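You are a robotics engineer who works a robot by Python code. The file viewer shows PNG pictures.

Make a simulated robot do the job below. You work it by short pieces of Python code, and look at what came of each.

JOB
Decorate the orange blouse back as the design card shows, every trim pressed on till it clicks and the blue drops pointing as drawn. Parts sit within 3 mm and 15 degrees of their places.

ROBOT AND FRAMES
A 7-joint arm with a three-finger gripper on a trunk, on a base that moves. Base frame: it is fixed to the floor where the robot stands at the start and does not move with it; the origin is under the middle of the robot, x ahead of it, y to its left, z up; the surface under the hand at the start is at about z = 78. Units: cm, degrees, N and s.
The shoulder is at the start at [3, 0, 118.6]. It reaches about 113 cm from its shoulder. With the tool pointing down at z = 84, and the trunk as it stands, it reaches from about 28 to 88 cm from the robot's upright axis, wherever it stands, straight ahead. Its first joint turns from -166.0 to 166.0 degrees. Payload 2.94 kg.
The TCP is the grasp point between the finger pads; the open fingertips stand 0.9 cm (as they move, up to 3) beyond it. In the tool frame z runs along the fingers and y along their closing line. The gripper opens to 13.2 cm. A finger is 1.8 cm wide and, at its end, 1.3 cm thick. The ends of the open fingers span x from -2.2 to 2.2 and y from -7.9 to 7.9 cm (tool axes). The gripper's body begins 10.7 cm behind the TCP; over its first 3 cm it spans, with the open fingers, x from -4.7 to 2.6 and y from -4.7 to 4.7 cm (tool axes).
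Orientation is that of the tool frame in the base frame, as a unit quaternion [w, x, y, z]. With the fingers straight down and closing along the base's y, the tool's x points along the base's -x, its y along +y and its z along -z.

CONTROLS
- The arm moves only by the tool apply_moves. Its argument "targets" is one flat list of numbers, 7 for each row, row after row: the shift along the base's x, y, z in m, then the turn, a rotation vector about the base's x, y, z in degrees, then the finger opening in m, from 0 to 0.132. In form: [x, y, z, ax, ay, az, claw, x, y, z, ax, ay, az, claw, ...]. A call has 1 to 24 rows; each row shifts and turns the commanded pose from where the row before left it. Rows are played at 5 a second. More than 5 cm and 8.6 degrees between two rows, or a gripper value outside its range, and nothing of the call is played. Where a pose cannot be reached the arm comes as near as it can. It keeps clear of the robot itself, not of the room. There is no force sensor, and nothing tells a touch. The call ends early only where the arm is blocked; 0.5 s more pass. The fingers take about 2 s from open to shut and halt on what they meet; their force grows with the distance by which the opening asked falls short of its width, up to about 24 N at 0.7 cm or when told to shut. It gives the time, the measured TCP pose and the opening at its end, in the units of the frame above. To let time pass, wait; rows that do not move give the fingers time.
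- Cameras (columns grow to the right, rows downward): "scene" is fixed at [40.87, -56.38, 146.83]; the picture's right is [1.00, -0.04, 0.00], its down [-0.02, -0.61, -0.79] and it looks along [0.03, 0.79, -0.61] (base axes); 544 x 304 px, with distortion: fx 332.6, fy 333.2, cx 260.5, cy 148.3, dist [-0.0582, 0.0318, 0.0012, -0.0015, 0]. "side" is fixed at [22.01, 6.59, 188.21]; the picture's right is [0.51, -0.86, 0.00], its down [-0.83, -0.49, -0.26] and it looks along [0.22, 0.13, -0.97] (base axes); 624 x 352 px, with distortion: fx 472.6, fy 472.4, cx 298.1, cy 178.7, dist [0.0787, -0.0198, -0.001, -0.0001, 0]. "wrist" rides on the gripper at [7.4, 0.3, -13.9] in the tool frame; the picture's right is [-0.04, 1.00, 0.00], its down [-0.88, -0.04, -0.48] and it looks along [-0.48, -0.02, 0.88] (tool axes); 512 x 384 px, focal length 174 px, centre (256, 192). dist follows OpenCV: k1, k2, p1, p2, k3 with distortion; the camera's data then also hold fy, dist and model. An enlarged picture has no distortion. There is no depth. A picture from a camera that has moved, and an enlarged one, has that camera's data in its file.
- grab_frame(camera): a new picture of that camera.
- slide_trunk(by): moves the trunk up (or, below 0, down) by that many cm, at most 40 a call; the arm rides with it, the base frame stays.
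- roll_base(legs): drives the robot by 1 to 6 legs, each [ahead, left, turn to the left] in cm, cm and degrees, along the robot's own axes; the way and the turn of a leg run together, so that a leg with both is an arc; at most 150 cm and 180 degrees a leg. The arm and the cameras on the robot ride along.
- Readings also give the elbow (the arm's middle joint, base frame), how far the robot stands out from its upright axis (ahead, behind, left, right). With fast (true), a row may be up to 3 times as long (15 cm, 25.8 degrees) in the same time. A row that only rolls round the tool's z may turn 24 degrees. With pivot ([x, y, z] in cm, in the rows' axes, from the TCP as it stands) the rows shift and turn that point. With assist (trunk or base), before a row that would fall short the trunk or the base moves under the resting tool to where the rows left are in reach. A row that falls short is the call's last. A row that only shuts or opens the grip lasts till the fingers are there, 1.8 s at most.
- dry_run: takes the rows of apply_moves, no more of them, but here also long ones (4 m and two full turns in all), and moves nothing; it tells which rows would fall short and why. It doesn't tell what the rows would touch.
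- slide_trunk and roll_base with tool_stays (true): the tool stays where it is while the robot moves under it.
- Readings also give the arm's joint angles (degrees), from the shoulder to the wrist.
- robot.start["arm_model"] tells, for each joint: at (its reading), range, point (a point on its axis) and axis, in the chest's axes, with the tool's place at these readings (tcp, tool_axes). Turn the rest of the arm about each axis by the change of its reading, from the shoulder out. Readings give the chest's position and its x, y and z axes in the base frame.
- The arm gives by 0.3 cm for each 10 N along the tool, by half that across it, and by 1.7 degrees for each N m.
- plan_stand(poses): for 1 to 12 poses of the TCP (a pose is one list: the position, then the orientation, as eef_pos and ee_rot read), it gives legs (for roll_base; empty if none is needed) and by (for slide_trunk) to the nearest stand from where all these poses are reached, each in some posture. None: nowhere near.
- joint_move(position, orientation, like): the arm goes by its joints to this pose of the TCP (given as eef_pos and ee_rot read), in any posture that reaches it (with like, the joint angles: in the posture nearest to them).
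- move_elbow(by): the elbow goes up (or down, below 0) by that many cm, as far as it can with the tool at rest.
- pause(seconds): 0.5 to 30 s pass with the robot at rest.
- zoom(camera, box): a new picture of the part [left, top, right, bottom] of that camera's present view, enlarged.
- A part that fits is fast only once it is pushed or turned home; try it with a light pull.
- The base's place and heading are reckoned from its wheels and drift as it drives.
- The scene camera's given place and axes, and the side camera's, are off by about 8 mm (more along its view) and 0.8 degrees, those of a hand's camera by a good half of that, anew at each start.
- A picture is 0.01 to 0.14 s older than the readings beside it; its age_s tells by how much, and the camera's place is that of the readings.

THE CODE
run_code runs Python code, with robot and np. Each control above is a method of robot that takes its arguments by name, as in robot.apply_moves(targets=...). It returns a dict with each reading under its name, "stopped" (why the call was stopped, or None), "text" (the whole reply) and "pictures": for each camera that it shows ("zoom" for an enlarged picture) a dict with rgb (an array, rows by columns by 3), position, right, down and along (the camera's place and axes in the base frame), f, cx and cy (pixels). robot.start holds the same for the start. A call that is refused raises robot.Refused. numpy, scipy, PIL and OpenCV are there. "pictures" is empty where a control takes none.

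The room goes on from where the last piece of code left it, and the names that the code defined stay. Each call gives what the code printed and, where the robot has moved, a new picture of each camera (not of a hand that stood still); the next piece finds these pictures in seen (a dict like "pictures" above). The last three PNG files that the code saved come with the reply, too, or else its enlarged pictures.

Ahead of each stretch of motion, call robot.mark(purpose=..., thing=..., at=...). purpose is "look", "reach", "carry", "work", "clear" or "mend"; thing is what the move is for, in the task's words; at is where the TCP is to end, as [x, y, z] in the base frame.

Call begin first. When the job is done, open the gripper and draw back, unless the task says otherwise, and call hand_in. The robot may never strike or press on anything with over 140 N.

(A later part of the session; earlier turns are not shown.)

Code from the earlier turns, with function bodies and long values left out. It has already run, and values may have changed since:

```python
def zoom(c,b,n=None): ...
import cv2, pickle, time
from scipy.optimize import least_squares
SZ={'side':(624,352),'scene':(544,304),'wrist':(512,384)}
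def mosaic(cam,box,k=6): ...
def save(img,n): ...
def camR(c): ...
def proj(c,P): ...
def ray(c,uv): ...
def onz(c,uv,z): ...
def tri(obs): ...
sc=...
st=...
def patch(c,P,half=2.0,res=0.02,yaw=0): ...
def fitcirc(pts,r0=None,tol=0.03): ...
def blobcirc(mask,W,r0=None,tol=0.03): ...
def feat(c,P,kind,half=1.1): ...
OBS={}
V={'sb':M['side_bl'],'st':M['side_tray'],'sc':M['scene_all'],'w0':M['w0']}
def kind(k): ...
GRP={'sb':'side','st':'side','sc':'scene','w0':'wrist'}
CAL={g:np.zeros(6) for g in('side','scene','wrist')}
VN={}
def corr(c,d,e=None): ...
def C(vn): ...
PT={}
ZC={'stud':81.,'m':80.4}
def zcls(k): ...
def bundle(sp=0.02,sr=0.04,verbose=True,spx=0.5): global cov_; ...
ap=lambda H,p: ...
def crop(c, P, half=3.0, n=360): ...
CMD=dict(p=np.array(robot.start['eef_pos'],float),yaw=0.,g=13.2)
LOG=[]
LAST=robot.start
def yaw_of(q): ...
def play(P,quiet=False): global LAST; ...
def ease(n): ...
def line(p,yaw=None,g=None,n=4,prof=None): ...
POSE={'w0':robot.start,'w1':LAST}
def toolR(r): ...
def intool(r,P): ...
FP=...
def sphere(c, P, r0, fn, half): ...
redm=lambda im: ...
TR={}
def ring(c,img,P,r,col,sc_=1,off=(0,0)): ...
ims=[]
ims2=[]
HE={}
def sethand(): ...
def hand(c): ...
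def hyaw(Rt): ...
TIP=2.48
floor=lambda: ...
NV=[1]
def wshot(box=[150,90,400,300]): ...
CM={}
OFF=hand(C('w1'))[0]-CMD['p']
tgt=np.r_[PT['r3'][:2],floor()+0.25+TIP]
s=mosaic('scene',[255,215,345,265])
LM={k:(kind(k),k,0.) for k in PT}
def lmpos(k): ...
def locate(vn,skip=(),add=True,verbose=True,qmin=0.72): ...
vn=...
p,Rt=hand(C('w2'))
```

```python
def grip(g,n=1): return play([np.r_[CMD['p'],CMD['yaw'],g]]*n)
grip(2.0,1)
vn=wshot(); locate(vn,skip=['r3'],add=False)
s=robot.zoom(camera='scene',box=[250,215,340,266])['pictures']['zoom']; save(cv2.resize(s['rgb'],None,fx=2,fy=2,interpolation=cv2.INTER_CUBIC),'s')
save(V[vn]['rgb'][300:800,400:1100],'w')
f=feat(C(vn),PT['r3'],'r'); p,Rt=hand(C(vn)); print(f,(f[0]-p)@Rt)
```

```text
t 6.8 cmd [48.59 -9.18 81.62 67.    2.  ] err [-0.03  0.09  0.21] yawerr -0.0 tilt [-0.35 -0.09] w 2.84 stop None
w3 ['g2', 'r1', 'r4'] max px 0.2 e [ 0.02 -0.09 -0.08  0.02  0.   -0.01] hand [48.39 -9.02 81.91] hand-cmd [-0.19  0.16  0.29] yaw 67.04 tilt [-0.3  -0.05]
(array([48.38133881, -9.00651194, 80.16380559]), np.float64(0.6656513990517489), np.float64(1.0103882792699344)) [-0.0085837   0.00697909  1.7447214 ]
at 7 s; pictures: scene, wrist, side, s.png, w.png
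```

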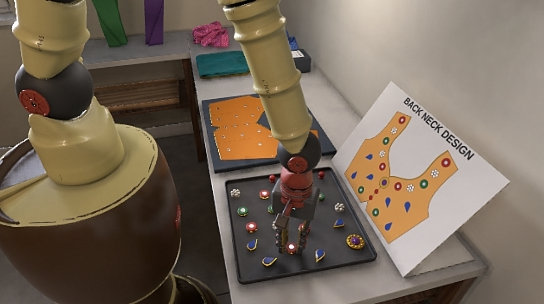

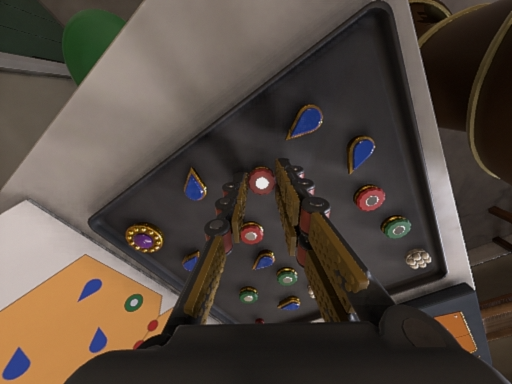

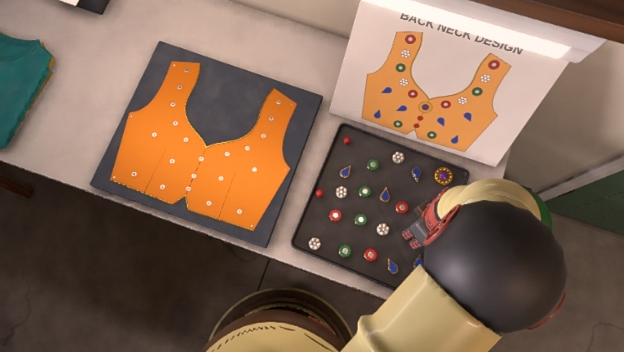

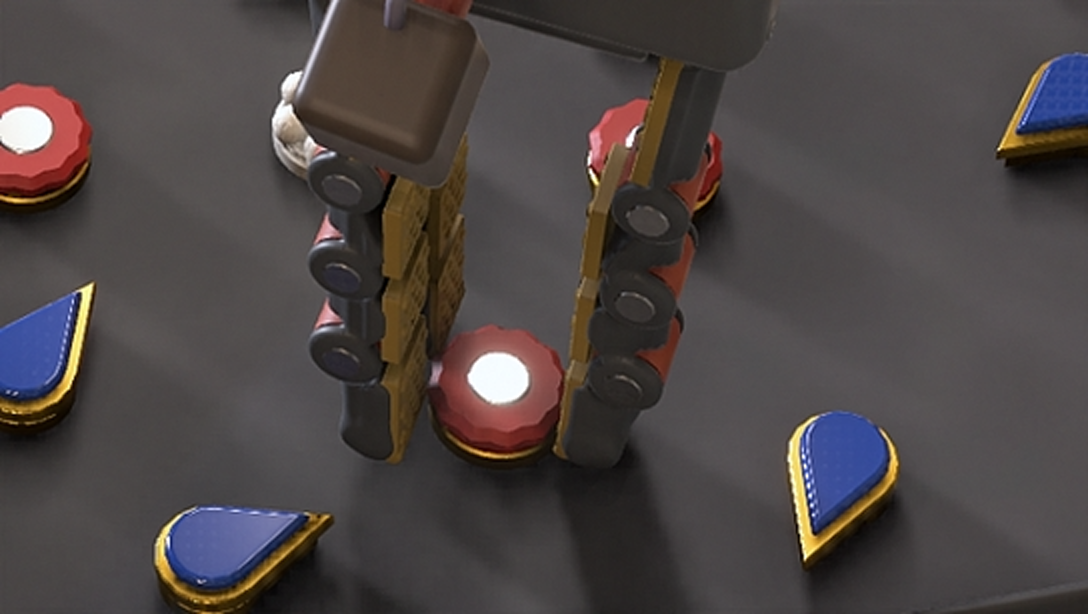

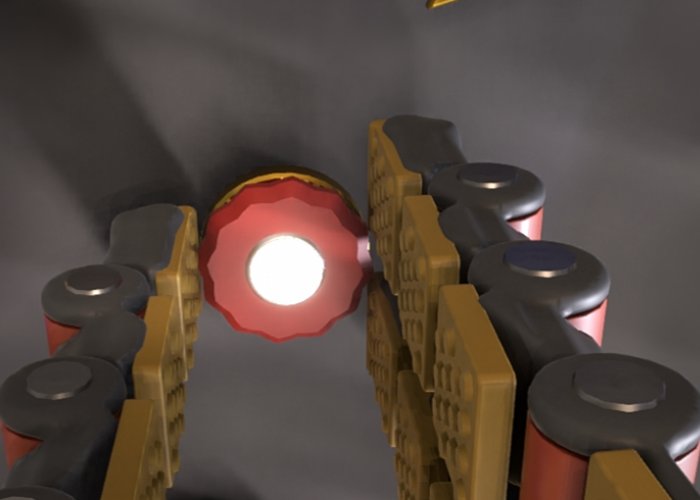

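```python
def arcrows(p1,yaw1,g1=None,zc=88.3,v0=1.0,v1=0.8,rad=7.,vend=1.3,gwin=(0.15,0.6)):
    p0=CMD['p'].copy(); p1=np.array(p1,float); g0=CMD['g']; g1=g0 if g1 is None else g1
    d=p1[:2]-p0[:2]; L=np.linalg.norm(d); u=np.r_[d/L,0]; rad=min(rad,L/2)
    A=p0+[0,0,v0]; B=np.r_[p0[:2],zc]; Cc=B+u*rad; E=np.r_[p1[:2],zc]; D=E-u*rad; F=p1+[0,0,v1]
    t=np.linspace(0,1,60)[1:,None]; bz=lambda a,b,c:(1-t)**2*a+2*t*(1-t)*b+t*t*c; ln=lambda a,b:a+(b-a)*t
    Q=np.vstack([p0,ln(p0,A),bz(A,B,Cc),ln(Cc,D),bz(D,E,F),ln(F,p1)])
    ds=np.linalg.norm(np.diff(Q,axis=0),axis=1); Q=Q[np.r_[True,ds>1e-6]]; s=np.r_[0,np.cumsum(ds[ds>1e-6])]; S=s[-1]
    ss=np.linspace(0,S,2000); v=np.minimum(4.85,np.minimum(np.sqrt(0.5+2*1.3*ss),np.sqrt(0.1+2*0.75*vend*(S-ss))))
    tt=np.r_[0,np.cumsum(np.diff(ss)/v[1:])]; T=tt[-1]; dy=yaw1-CMD['yaw']
    N=int(np.ceil(T))
    while True:
        si=np.interp(np.arange(1,N+1)/N*T,tt,ss); P=np.stack([np.interp(si,s,Q[:,i]) for i in range(3)],1)
        i0=int((si<2.5).sum()); i1=int((si<S-3.0).sum()); m=i1-i0+1
        w=np.minimum(np.minimum(np.arange(1,m+1),np.arange(m,0,-1))/2.,1.); w/=w.sum()
        if abs(dy)*w.max()<=8.5: break
        N+=1
    fy=np.zeros(N); fy[i0:i0+m]=w; Y=CMD['yaw']+dy*np.cumsum(fy)
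    G=np.where(np.arange(1,N+1)/N>=gwin[0]+0.1,g1,g0)
    return np.c_[P,Y,G]
OFF=hand(C('w3'))[0]-CMD['p']
HOLD=dict(top=1.745,base=2.715)
tgt=PT['L5']+[0,0,HOLD['base']]
rows=arcrows(tgt+[0,0,1.5]-OFF,67); print(len(rows)); print(rows.round(1)[:,:3].tolist())
robot.mark(purpose='carry',thing='red mirror trim',at=[float(v) for v in tgt])
play(rows)
vn=wshot([110,70,420,310]); locate(vn,skip=['r3','L5']); save(V[vn],'w')
```

```text
17
[[48.6, -9.2, 83.0], [48.5, -8.5, 85.6], [48.1, -5.5, 87.9], [47.4, -0.8, 88.3], [46.8, 4.0, 88.3], [46.1, 8.8, 88.3], [45.4, 13.6, 88.3], [44.8, 18.4, 88.3], [44.1, 23.2, 88.3], [43.4, 28.0, 88.3], [42.8, 32.8, 88.3], [42.1, 37.5, 88.3], [41.5, 42.1, 88.3], [41.0, 45.7, 88.0], [40.6, 48.1, 87.0], [40.5, 48.8, 85.5], [40.5, 48.8, 84.8]]
t 11.2 cmd [40.55 48.81 84.78 67.    2.  ] err [-0.21  0.06 -0.11] yawerr -0.0 tilt [-0.35 -0.09] w 2.84 stop None
w4 ['C0', 'C1', 'L3', 'L4', 'LD2', 'LD3', 'LG', 'R5'] max px 0.7 e [-0.1  -0.02 -0.06  0.03 -0.07  0.08] hand [40.51 48.96 84.98] hand-cmd [-0.04  0.15  0.2 ] yaw 66.99 tilt [-0.3  -0.13]
at 11 s; pictures: scene, wrist, side, w.png
```

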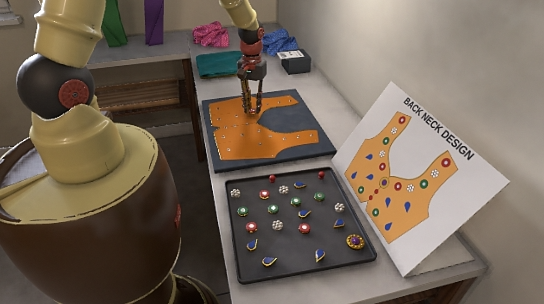

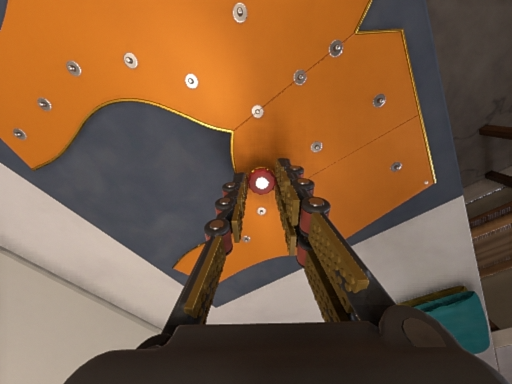

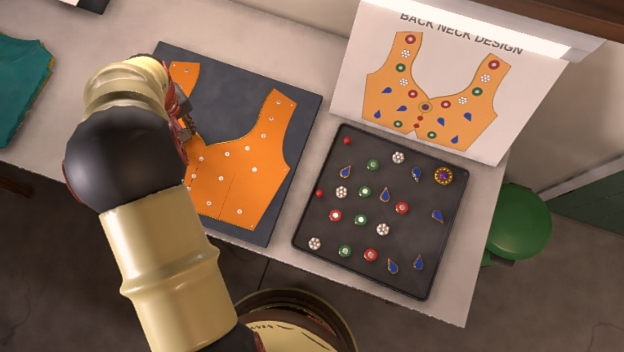

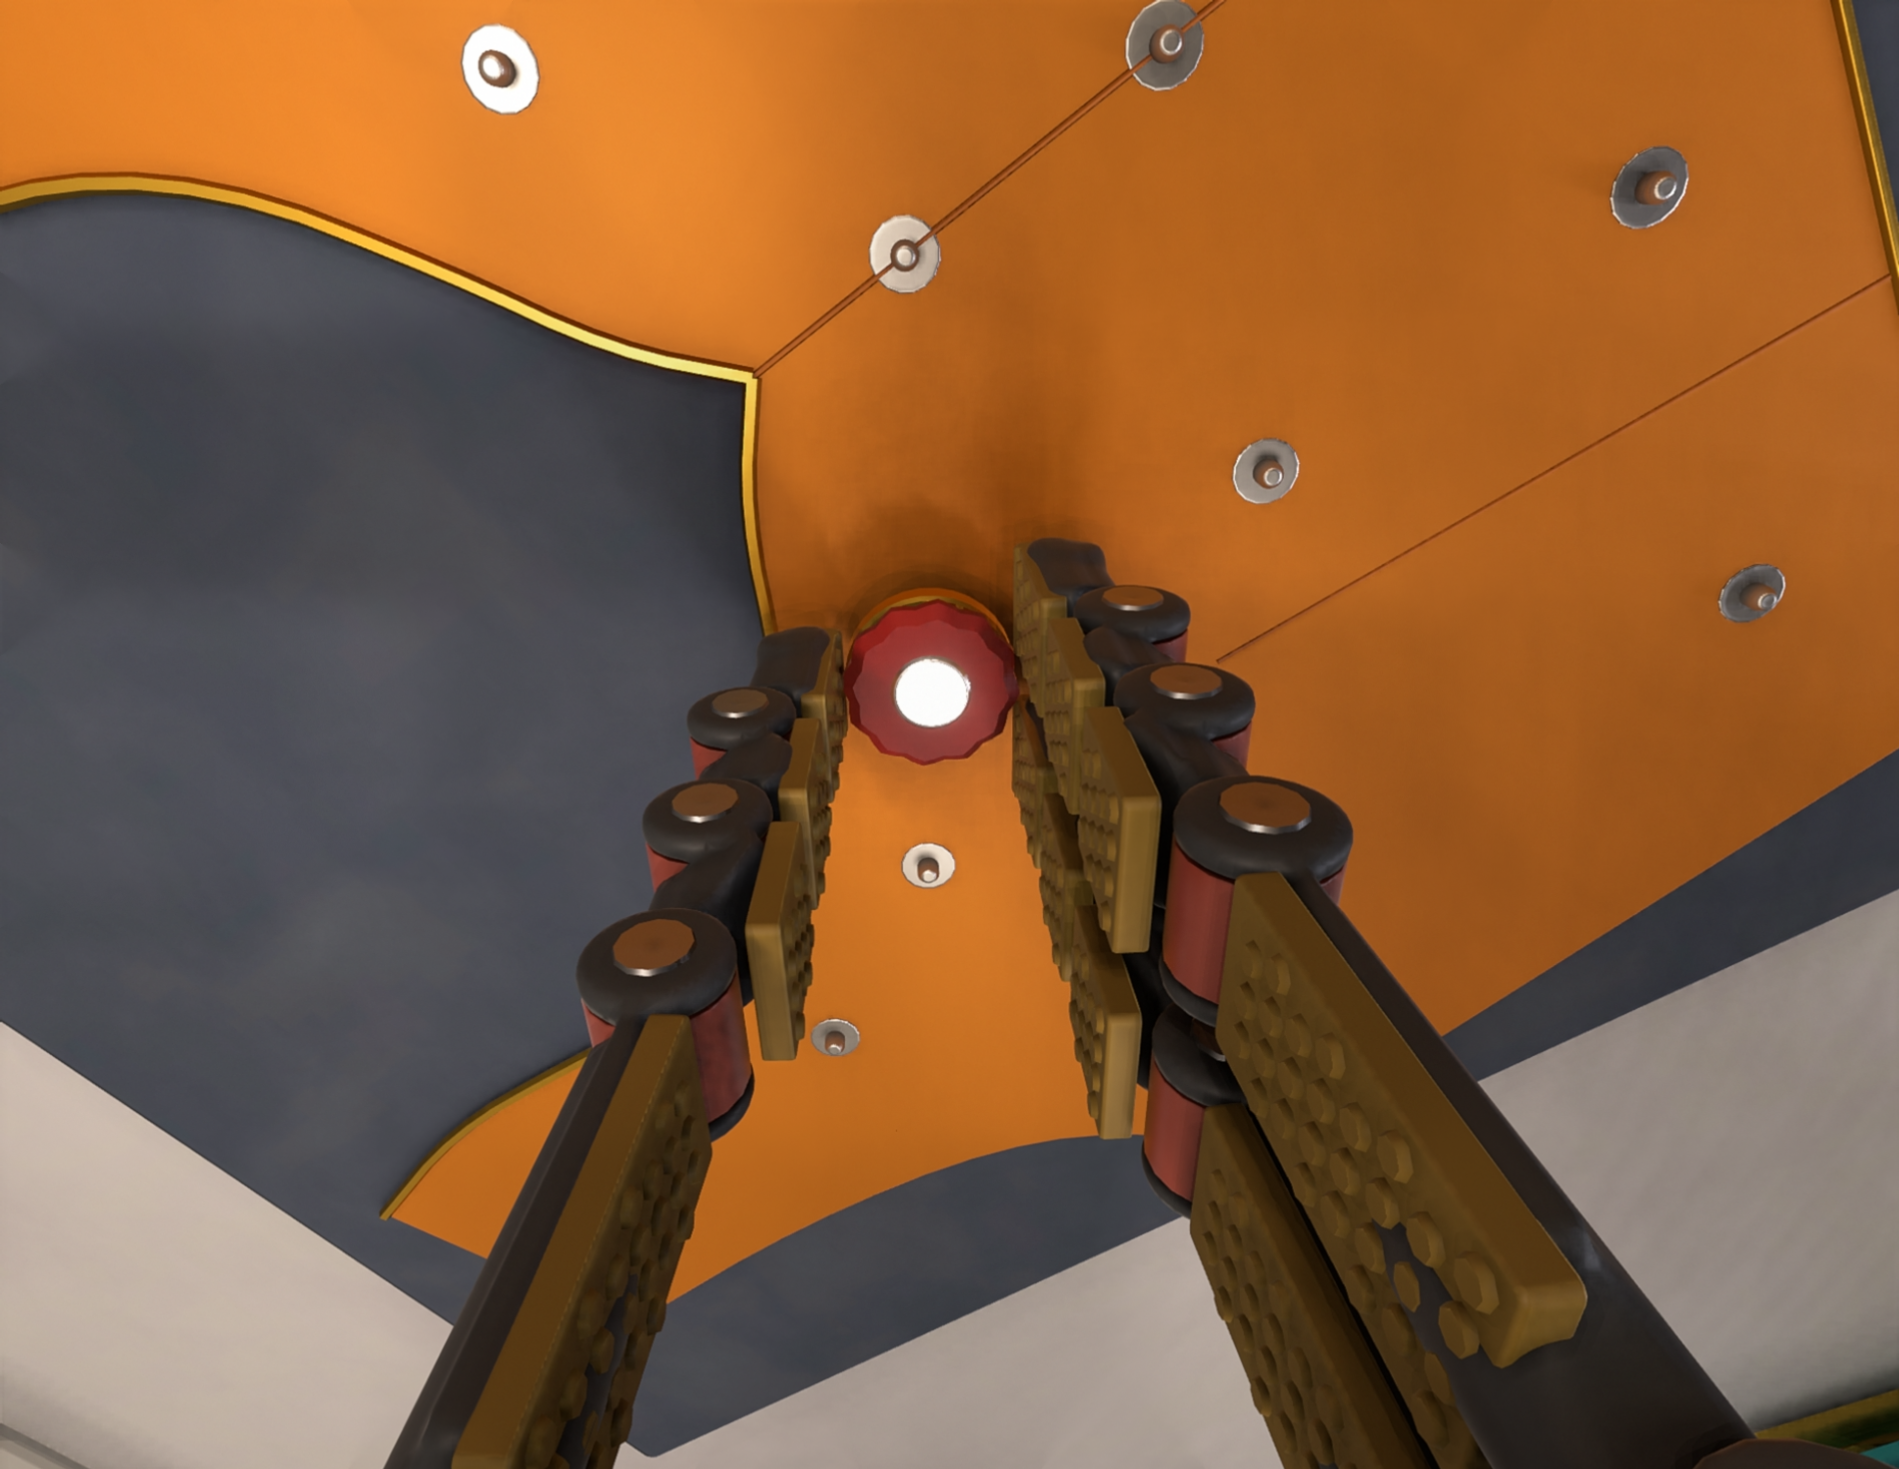

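```python
bundle(sp=0.08,sr=0.05); sethand()
def inhand_mirror(vn,kd,top):
    c=C(vn); p,Rt=hand(c); f=feat(c,p+Rt@[0,0,top],kd); return (f[0]-p)@Rt,f
p,Rt=hand(C('w4')); h,f=inhand_mirror('w4','r',HOLD['top']); print(h.round(3),f[1:])
base=p+Rt@np.r_[h[:2],HOLD['base']]; d=PT['L5']-base; print('to go',d.round(2))
seat=CMD['p']+d
robot.mark(purpose='work',thing='red mirror trim',at=[float(v) for v in p+d])
rows=[np.r_[seat+[0,0,z],CMD['yaw'],CMD['g']] for z in(0.9,0.5,0.2,-0.05,-0.25,-0.4)]
play(rows)
vn=wshot([110,70,420,310]); p,Rt=locate(vn,skip=['r3','L5'],add=False); h,f=inhand_mirror(vn,'r',HOLD['top']); print(h.round(3),f[1:],'base-stud',(p+Rt@np.r_[h[:2],HOLD['base']]-PT['L5']).round(2))
def sview(P,half=4.5,n=720,cam='scene'):
    c0=robot.start['pictures'][cam]; c0=corr(c0,CAL[cam]); u=proj(c0,P)[0]; W,H=SZ[cam]; w,h=W/12,H/12
    z=robot.zoom(camera=cam,box=[float(v) for v in(u[0]-w,u[1]-h,u[0]+w,u[1]+h)])['pictures']['zoom']; z=corr(z,CAL[cam]); return crop(z,P,half,n)[0],z
save(sview(PT['L5']+[0,0,1])[0],'s'); save(V[vn]['rgb'][450:900,650:1250],'w')
```

```text
side [-0.5   0.33 -0.58 -0.24  0.05 -0.36] +- [0.25 0.26 0.33 0.13 0.12 0.09]
scene [-0.79 -0.   -0.54 -0.23 -0.48  0.58] +- [0.14 0.26 0.24 0.05 0.08 0.07]
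wrist [-0.57  0.05  0.24  0.15 -0.02 -0.1 ] +- [0.09 0.16 0.29 0.07 0.07 0.09]
z {'stud': np.float64(80.77313600576622), 'm': np.float64(80.0877244794501)} [0.33 0.33] cost 11.9 sd pt [0.12 0.12 0.33] [0.09 0.09 0.33]
sb 21 rms 0.07 max 0.1 []
w4 8 rms 0.09 max 0.2 [-0.011 -0.005 -0.003  0.008 -0.018  0.033]
w1 6 rms 0.14 max 0.3 [ 0.04  -0.006 -0.034  0.002  0.018 -0.005]
sc 26 rms 0.08 max 0.3 []
st 8 rms 0.14 max 0.3 []
w0 11 rms 0.12 max 0.2 [ 0.001 -0.016  0.021 -0.009  0.013 -0.062]
w2 4 rms 0.12 max 0.2 [-0.065  0.031  0.024  0.003 -0.013  0.027]
[0.002 0.002 1.745] (np.float64(0.6281339870803706), np.float64(0.9974761523074563))
to go [-0.14  0.01 -1.41]
t 12.6 cmd [40.41 48.82 82.97 67.    2.  ] err [-0.15  0.07  0.7 ] yawerr -0.0 tilt [-0.35 -0.09] w 2.84 stop None
w5 ['C0', 'C1', 'L3', 'L4', 'LD2', 'LD3', 'LG', 'R5'] max px 0.3 e [ 0.07  0.03 -0.05 -0.01  0.04  0.01] hand [40.27 49.05 83.65] hand-cmd [-0.14  0.23  0.68] yaw 66.99 tilt [-0.27 -0.1 ]
[-0.000e+00  1.000e-03  1.745e+00] (np.float64(0.6274863743336647), np.float64(0.9985056221050364)) base-stud [-0.02 -0.01  0.16]
at 13 s; pictures: scene, wrist, side, s.png, w.png
```

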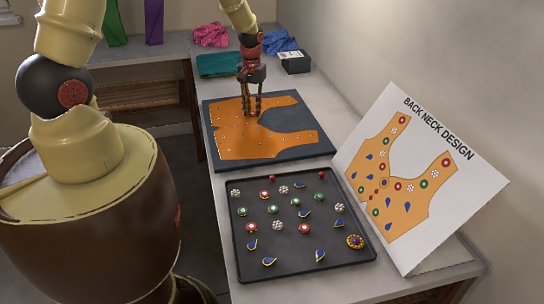

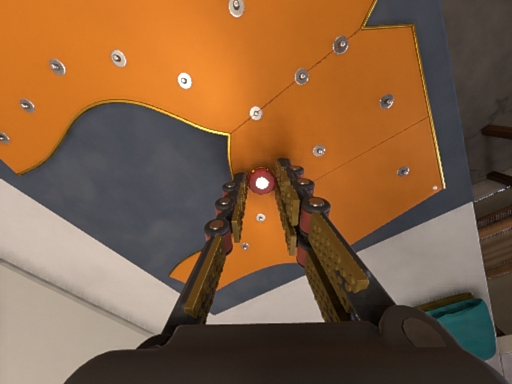

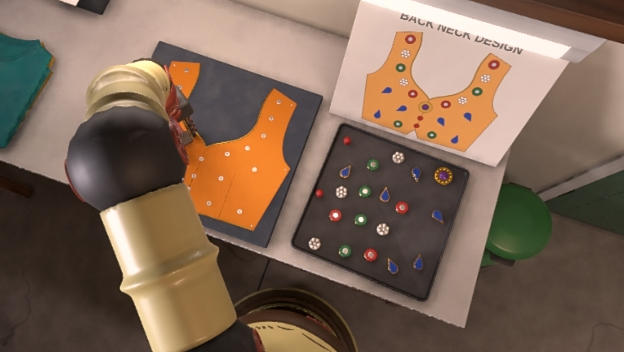

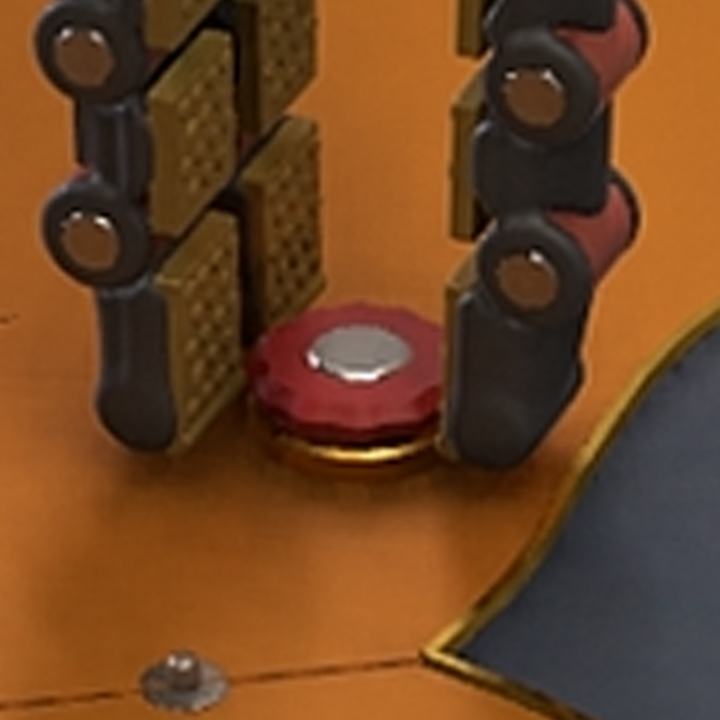

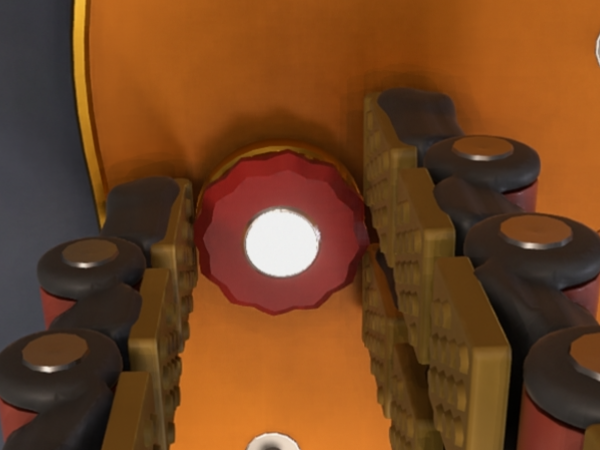

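```python
play([np.r_[seat+[0,0,z],CMD['yaw'],CMD['g']] for z in(-0.6,-0.78)])
vn=wshot([110,70,420,310]); p,Rt=locate(vn,skip=['r3','L5'],add=False); h,f=inhand_mirror(vn,'r',HOLD['top']); print(h.round(3),f[1:],'base-stud',(p+Rt@np.r_[h[:2],HOLD['base']]-PT['L5']).round(2))
save(sview(PT['L5']+[0,0,1])[0],'s')
```

```text
t 13.1 cmd [40.41 48.82 82.59 67.    2.  ] err [-0.15  0.07  1.05] yawerr 0.16 tilt [-0.41  0.  ] w 2.84 stop None
w6 ['C0', 'C1', 'L3', 'L4', 'LD2', 'LD3', 'LG', 'R5'] max px 0.4 e [ 0.12  0.03 -0.04 -0.04 -0.05  0.01] hand [40.28 49.05 83.62] hand-cmd [-0.13  0.23  1.03] yaw 67.01 tilt [-0.39 -0.08]
[-0.005  0.003  1.745] (np.float64(0.6296185370422317), np.float64(0.9951242469921813)) base-stud [-0.01 -0.01  0.13]
at 13 s; pictures: scene, wrist, side, s.png
```

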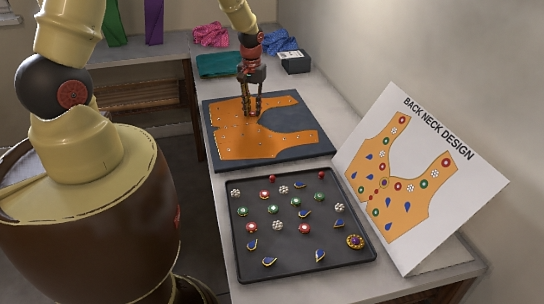

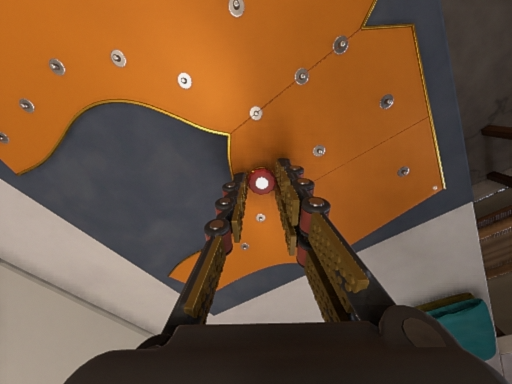

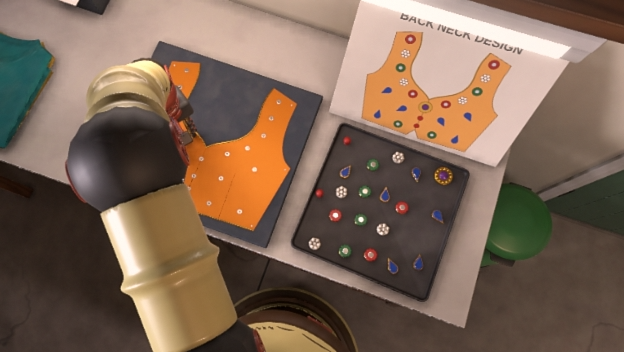

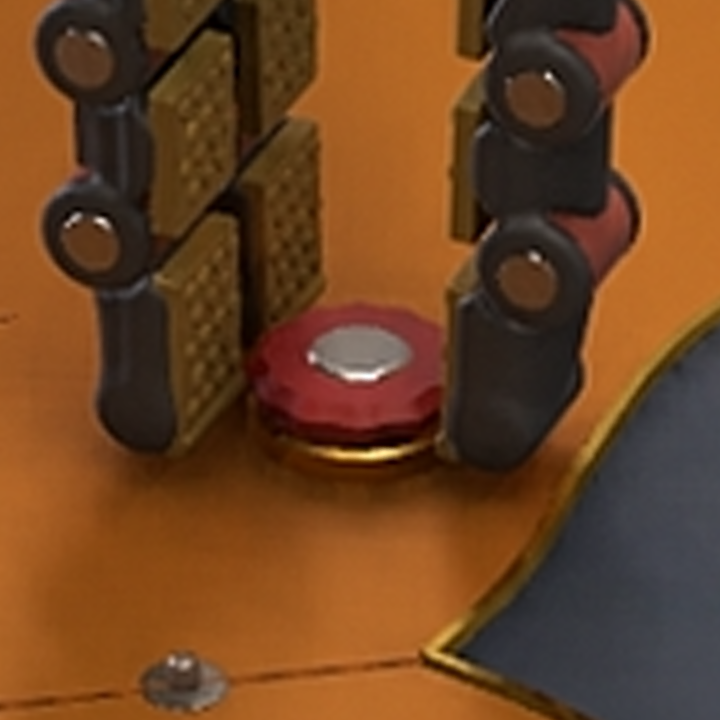

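```python
play([np.r_[seat+[0,0,z],CMD['yaw'],CMD['g']] for z in(-0.2,0.2,0.39)])
vn=wshot([110,70,420,310]); p,Rt=locate(vn,skip=['r3','L5'],add=False); h,f=inhand_mirror(vn,'r',HOLD['top']); print(h.round(3),f[1:],'base-stud',(p+Rt@np.r_[h[:2],HOLD['base']]-PT['L5']).round(2))
save(sview(PT['L5']+[0,0,1])[0],'s')
```

```text
t 14.2 cmd [40.41 48.82 83.76 67.    2.  ] err [0.03 0.16 0.26] yawerr 0.16 tilt [-0.32  0.06] w 2.84 stop None
w7 ['C0', 'L3', 'L4', 'LD2', 'LD3', 'LG', 'R5'] max px 0.3 e [ 0.04 -0.02 -0.11 -0.    0.    0.05] hand [40.42 49.06 84.05] hand-cmd [0.01 0.24 0.29] yaw 67.01 tilt [-0.29 -0.05]
[-0.017  0.005  1.745] (np.float64(0.6326827702653143), np.float64(0.9958995648183896)) base-stud [0.13 0.01 0.57]
at 14 s; pictures: scene, wrist, side, s.png
```

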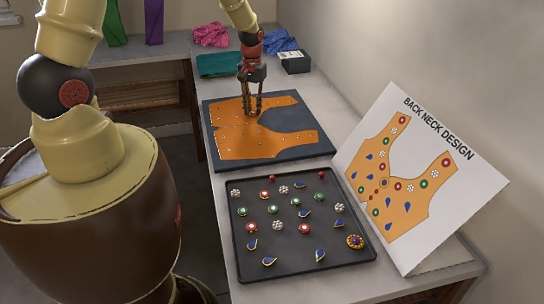

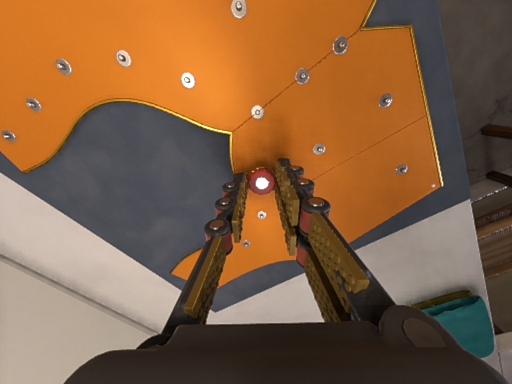

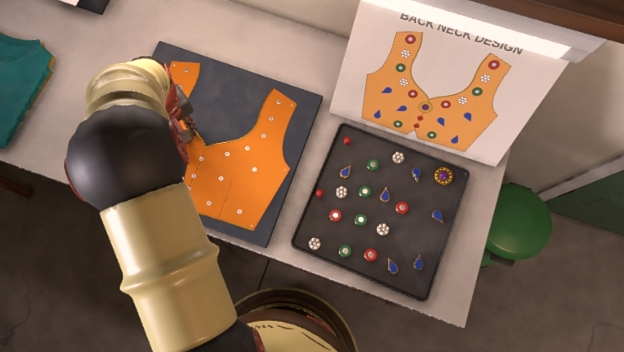

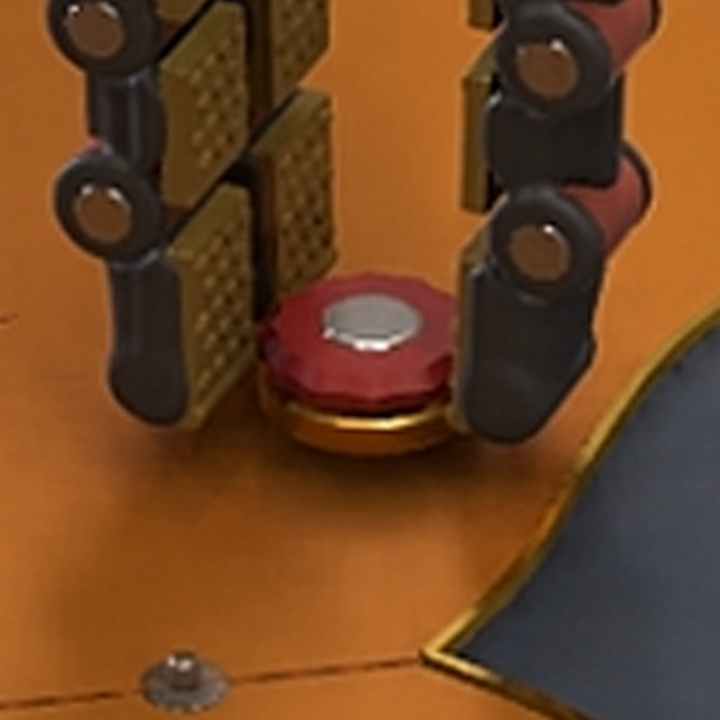

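```python
print(LAST['text'])
p,Rt=hand(C('w7')); top=p+Rt@[-0.017,0.005,HOLD['top']]
im,z=sview(top,2.4,768)
f=feat(z,top,'r'); print('top by scene',f,top)
P,e=tri([(z,proj(z,f[0])[0]),(C('w7'),proj(C('w7'),top)[0])]); print(P,e)
im=(255*(im/255.)**0.6).astype(np.uint8)
a=top-z['position']; a/=np.linalg.norm(a); r_=np.cross(a,[0,0,1.]); r_/=np.linalg.norm(r_); d_=np.cross(a,r_)
im2=im.copy()
for dz,col in[(0.97,(0,255,255)),(1.1,(0,255,0))]:
    t=np.linspace(0,2*np.pi,80); Q=np.c_[1.38*np.cos(t),1.38*np.sin(t),-dz+0*t]
    uv=np.c_[Q@r_,Q@d_]*160+383.5
    for u in uv: cv2.circle(im2,tuple(int(round(v)) for v in u),1,col,-1)
save(np.hstack([im,im2]),'s')
for l in LOG: print(l)
```

```text
time: 14.2
eef_pos: [40.44, 48.98, 84.02]
ee_rot: [-0.002, -0.553, 0.833, 0.002]
gripper_width: 2.84
joint angles: [-52.5, 33.6, 31.1, 81.2, 0.4, 34.0, -14.8]
elbow: [23.71, 27.21, 143.06]
joints allow a turn about the tool's z of: [180.0, -150.0]
trunk travel left (down, up): [-25.0, 29.0]
robot x, y, heading: [0.23, -0.39, -0.0]
stands out: [47.0, 27.0, 55.6, 27.0]
chest position: [0.3, 0.67, 118.58]
chest axes: [[1.0, -0.0001, -0.0036], [0.0001, 1.0, -0.005], [0.0036, 0.005, 1.0]]
top by scene (array([40.42358325, 49.12257523, 82.30934494]), np.float64(0.6314847096218702), np.float64(0.8408334251599865)) [40.41624222 49.0750508  82.30934494]
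[40.41695453 49.06063737 82.34530022] [np.float64(0.006640287811584066), np.float64(0.006640287811569191)]
(3.9, array([48.56, -8.73, 88.5 , 67.  ,  4.6 ]), array([48.38, -8.53, 88.73]), [-0.001, -0.552, 0.834, 0.0], 4.6)
(5.3, array([48.58842463, -9.17687104, 81.62040448, 67.        ,  4.6       ]), array([48.56, -9.11, 81.78]), [-0.001, -0.552, 0.834, 0.0], 4.6)
(6.8, array([48.58842463, -9.17687104, 81.62040448, 67.        ,  2.        ]), array([48.56, -9.09, 81.83]), [-0.003, -0.552, 0.834, 0.001], 2.84)
(11.2, array([40.54823414, 48.80642082, 84.78144042, 67.        ,  2.        ]), array([40.34, 48.87, 84.67]), [-0.003, -0.552, 0.834, 0.001], 2.84)
(12.6, array([40.41122265, 48.82072186, 82.9717276 , 67.        ,  2.        ]), array([40.26, 48.89, 83.67]), [-0.003, -0.552, 0.834, 0.001], 2.84)
(13.1, array([40.41122265, 48.82072186, 82.5917276 , 67.        ,  2.        ]), array([40.26, 48.89, 83.64]), [-0.003, -0.553, 0.833, 0.002], 2.84)
(14.2, array([40.41122265, 48.82072186, 83.7617276 , 67.        ,  2.        ]), array([40.44, 48.98, 84.02]), [-0.002, -0.553, 0.833, 0.002], 2.84)
at 14 s; pictures: s.png
```

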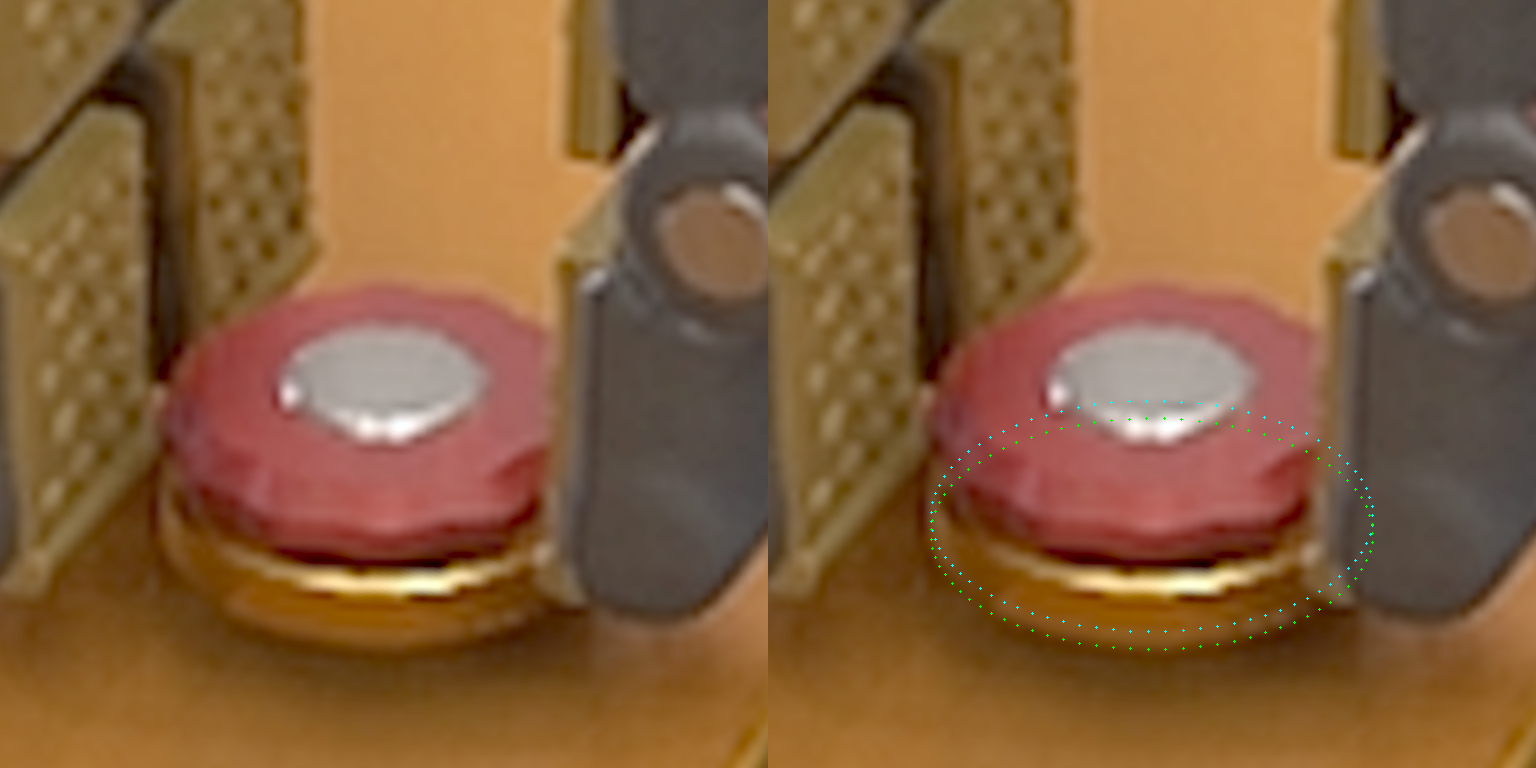

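```python
HM=1.12; HOLD=dict(top=1.72,base=1.72+HM)
BOX=[110,50,420,290]
def state(k,kd='r',add=False):
    vn=wshot(BOX); p,Rt=locate(vn,skip=[k]+[q for q in LM if q[0] in 'rg' and q in GONE],add=add); h,f=inhand_mirror(vn,kd,HOLD['top'])
    b=p+Rt@np.r_[h[:2],HOLD['base']]-PT[k]; print('inhand',h.round(3),'base-stud',b.round(2)); return b
GONE={'r3'}
robot.mark(purpose='mend',thing='red mirror trim',at=[40.29,49.06,83.63])
play([np.r_[CMD['p']+[-0.04,0,0.4],67,2.0],np.r_[CMD['p']+[-0.08,0,0.8],67,2.0]])
b=state('L5',add=True)
seat=CMD['p']-b; print(seat)
play([np.r_[seat+[0,0,z],67,2.0] for z in(0.8,0.4,0.15,0.0)])
b=state('L5')
```

```text
t 14.9 cmd [40.33 48.82 84.56 67.    2.  ] err [-0.15  0.03  0.18] yawerr 0.16 tilt [-0.35 -0.09] w 2.84 stop None
w8 ['C0', 'C1', 'L3', 'L4', 'LD2', 'LD3', 'LG', 'R4', 'R5'] max px 1.0 e [ 0.03  0.05  0.05 -0.02 -0.    0.03] hand [40.24 49.01 84.81] hand-cmd [-0.1   0.19  0.24] yaw 67.0 tilt [-0.27 -0.19]
inhand [-0.002  0.005  1.72 ] base-stud [-0.06 -0.05  1.19]
[40.39069962 48.87456718 83.36940733]
t 16.0 cmd [40.39 48.87 83.37 67.    2.  ] err [-0.07  0.09  0.28] yawerr 0.16 tilt [-0.41  0.  ] w 2.84 stop None
w9 ['C0', 'C1', 'L3', 'L4', 'LD2', 'LD3', 'LG', 'R4', 'R5'] max px 1.4 e [ 0.03 -0.03 -0.05  0.01 -0.14  0.04] hand [40.31 49.02 83.66] hand-cmd [-0.08  0.14  0.29] yaw 66.99 tilt [-0.33 -0.14]
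inhand [-0.003  0.004  1.72 ] base-stud [ 0.01 -0.05  0.05]
at 16 s; pictures: scene, wrist, side, 333_zoom.png, 334_zoom.png, 335_zoom.png
```

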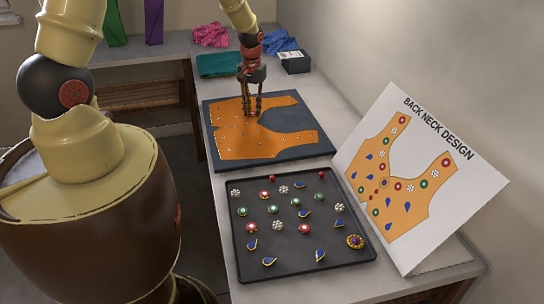

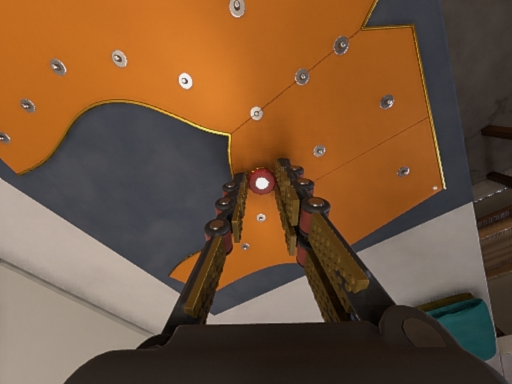

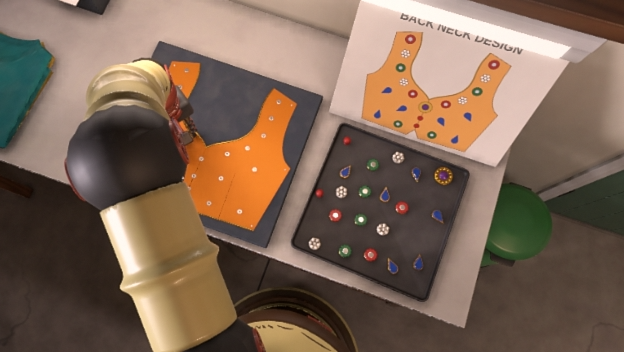

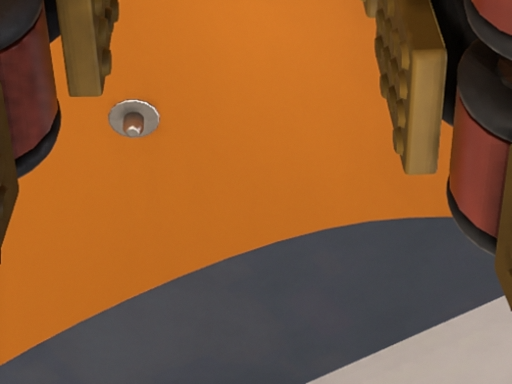

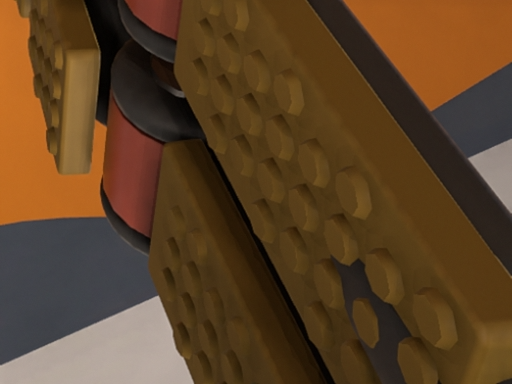

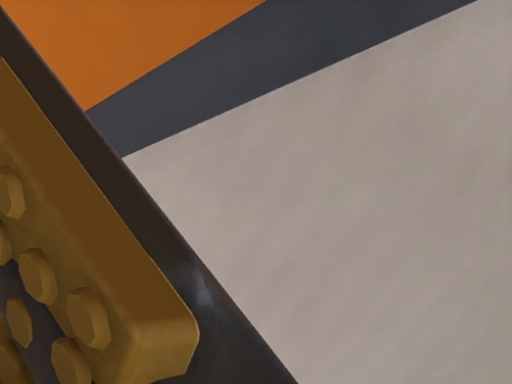

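```python
robot.mark(purpose='work',thing='red mirror trim',at=[40.29,49.06,83.63])
play([np.r_[seat+[0,0,z],67,2.0] for z in(-0.3,-0.6,-0.8,-0.8,-0.8,-0.4,-0.05)]+[np.r_[seat+[0,0,-0.05],67,2.76]]*2)
b=state('L5')
save(sview(PT['L5']+[0,0,1])[0],'s')
```

```text
t 18.5 cmd [40.39 48.87 83.32 67.    2.76] err [-0.11  0.06  0.2 ] yawerr -0.0 tilt [-0.1  -0.06] w 2.84 stop None
w10 ['C0', 'C1', 'L3', 'L4', 'LD2', 'LD3', 'LG', 'R5'] max px 0.4 e [-0.08  0.06 -0.13  0.01 -0.06  0.08] hand [40.29 49.06 83.53] hand-cmd [-0.1   0.19  0.21] yaw 67.0 tilt [-0.27 -0.1 ]
inhand [-0.024  0.012  1.72 ] base-stud [-0.    0.02 -0.08]
at 18 s; pictures: scene, wrist, side, s.png
```

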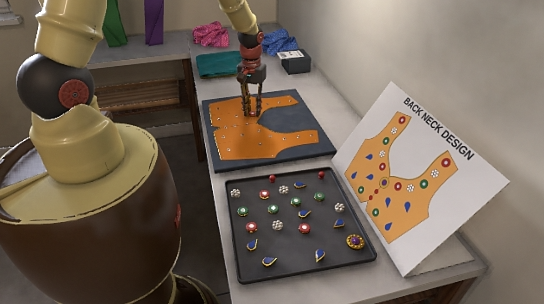

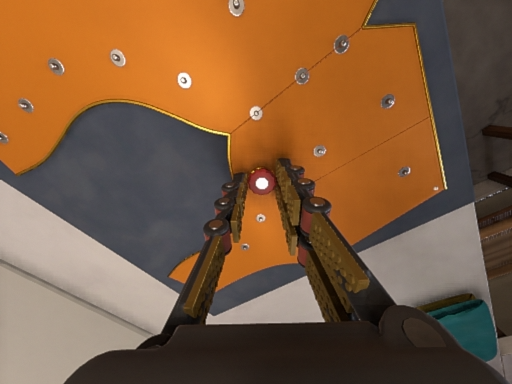

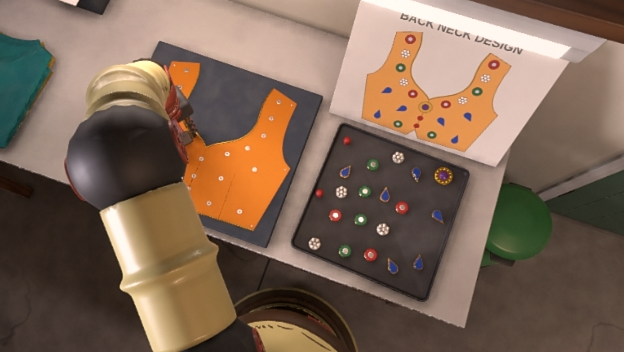

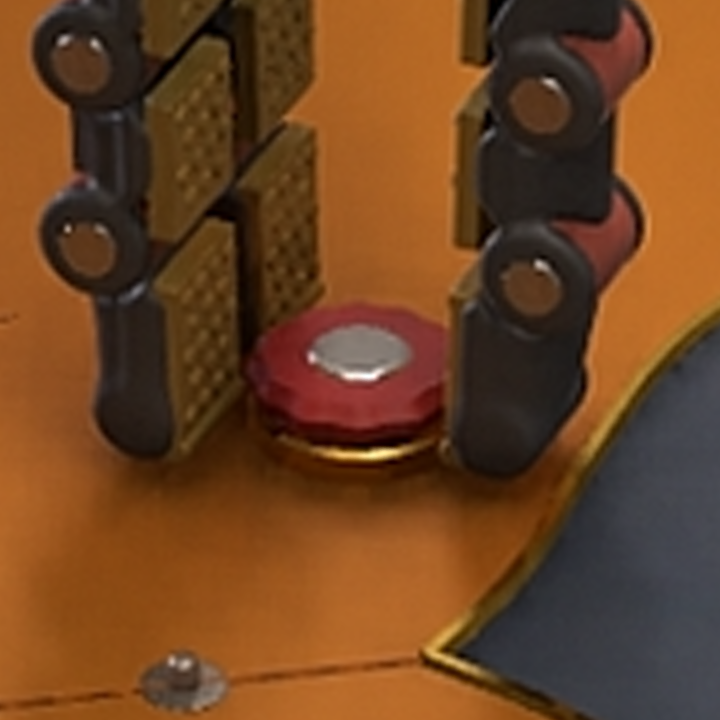

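```python
play([np.r_[seat+[0,0,z],67,2.76] for z in(0.15,0.3,0.45)])
b=state('L5')
save(sview(PT['L5']+[0,0,1])[0],'s')
```

```text
t 19.4 cmd [40.39 48.87 83.82 67.    2.76] err [-0.16  0.1   0.29] yawerr -0.0 tilt [-0.25 -0.03] w 2.84 stop None
w11 ['C0', 'C1', 'L3', 'L4', 'LD2', 'LD3', 'LG', 'R4', 'R5'] max px 0.7 e [-0.   -0.01  0.03 -0.01  0.02  0.06] hand [40.34 49.08 84.1 ] hand-cmd [-0.05  0.2   0.28] yaw 66.97 tilt [-0.21 -0.14]
inhand [0.036 0.01  1.72 ] base-stud [ 0.03 -0.02  0.49]
at 19 s; pictures: scene, wrist, side, s.png
```

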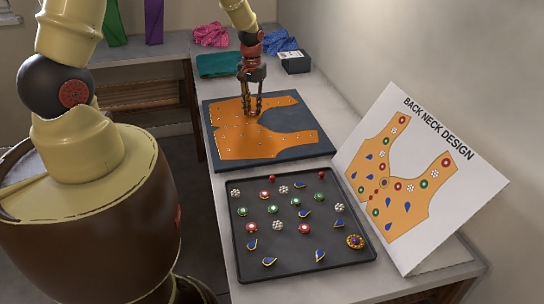

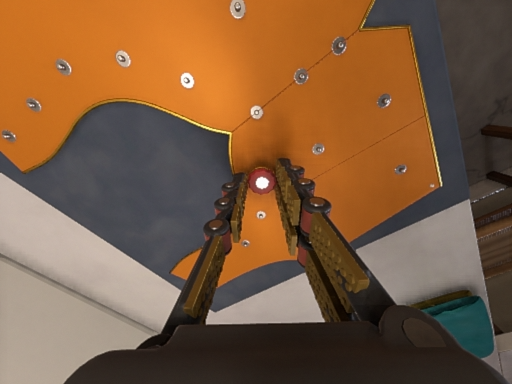

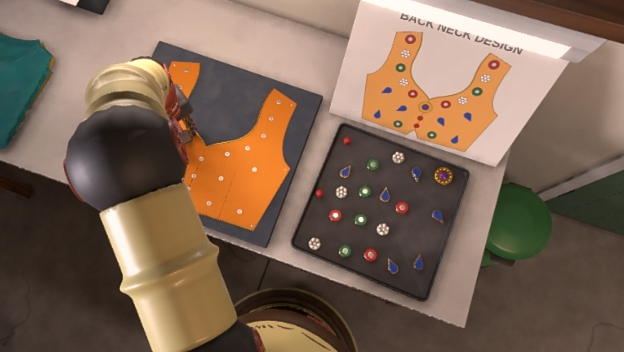

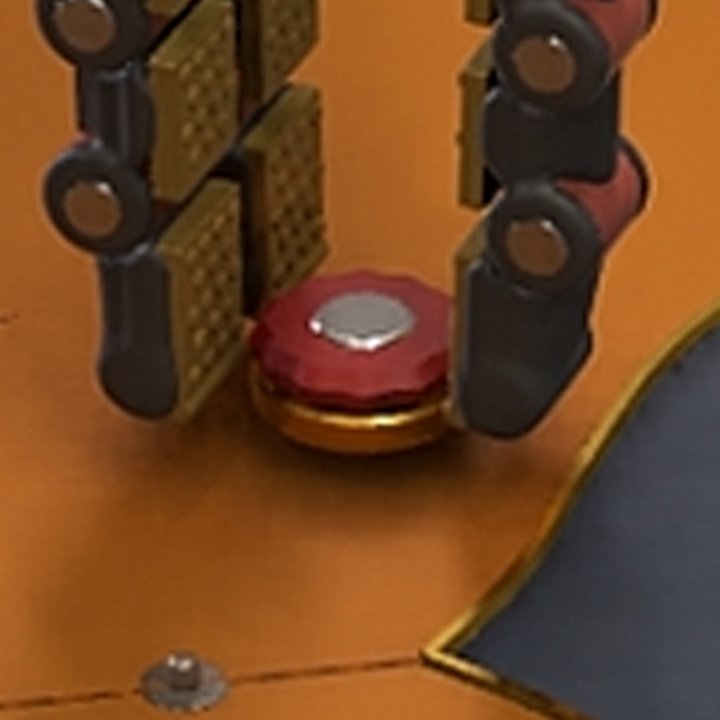

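```python
def ztop(k,kd='r'):
    P=PT[k]+[0,0,1.15]; im,z=sview(P); f=feat(z,P,kd); d=ray(z,proj(z,f[0])[0])
    t=((PT[k][:2]-z['position'][:2])@d[:2])/(d[:2]@d[:2]); Q=z['position']+t*d
    return round(Q[2]-PT[k][2],3),round(Q[0]-PT[k][0],3),im
robot.mark(purpose='mend',thing='red mirror trim',at=[40.29,49.06,83.63])
play([np.r_[seat+[0,0,z],67,2.0] for z in(0.45,0.8,1.1,1.2)])
b=state('L5'); print(ztop('L5')[:2])
seat2=CMD['p']-b; print(seat,seat2)
robot.mark(purpose='work',thing='red mirror trim',at=[40.29,49.06,83.63])
play([np.r_[seat2+[0,0,z],67,2.0] for z in(0.8,0.4,0.1,-0.2,-0.45,-0.6,-0.6,-0.3,-0.1,0.0)])
b=state('L5'); a,a2,im0=ztop('L5'); print(a,a2)
play([np.r_[seat2+[0,0,z],67,2.0] for z in(0.05,0.1,0.1)])
b=state('L5'); a,a2,im1=ztop('L5'); print(a,a2)
save(np.hstack([im0,im1]),'s')
```

```text
t 21.1 cmd [40.39 48.87 84.57 67.    2.  ] err [-0.16 -0.04  0.16] yawerr -0.0 tilt [ 0.29 -0.22] w 2.81 stop None
w12 ['C0', 'C1', 'L3', 'L4', 'LD2', 'LD3', 'LG', 'R4', 'R5'] max px 1.1 e [ 0.01 -0.12 -0.04 -0.01 -0.02  0.09] hand [40.3  49.06 84.79] hand-cmd [-0.09  0.19  0.22] yaw 66.98 tilt [ 0.19 -0.3 ]
inhand [0.039 0.004 1.72 ] base-stud [ 0.01 -0.05  1.18]
(np.float64(1.148), np.float64(0.071))
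[40.39069962 48.87456718 83.36940733] [40.37640325 48.92149581 83.38930978]
t 23.2 cmd [40.38 48.92 83.39 67.    2.  ] err [-0.09  0.07  0.14] yawerr -0.0 tilt [-0.03 -0.16] w 2.81 stop None
w13 ['C0', 'C1', 'L3', 'L4', 'LD2', 'LD3', 'LG', 'R4', 'R5'] max px 0.9 e [ 0.03  0.06  0.02  0.01 -0.02  0.04] hand [40.28 49.09 83.61] hand-cmd [-0.09  0.17  0.22] yaw 66.92 tilt [-0.03 -0.24]
inhand [0.033 0.006 1.72 ] base-stud [-0.01 -0.01 -0.  ]
1.103 0.004
t 23.9 cmd [40.38 48.92 83.49 67.    2.  ] err [-0.1   0.07  0.04] yawerr -0.1 tilt [ 0.03 -0.25] w 2.81 stop None
w14 ['C0', 'C1', 'L3', 'L4', 'LD2', 'LD3', 'LG', 'R4', 'R5'] max px 0.8 e [ 0.03  0.06  0.03  0.01 -0.01  0.04] hand [40.28 49.09 83.61] hand-cmd [-0.09  0.16  0.12] yaw 66.91 tilt [-0.  -0.2]
inhand [0.033 0.006 1.72 ] base-stud [-0.01 -0.01 -0.  ]
1.105 0.003
at 24 s; pictures: scene, wrist, side, s.png
```

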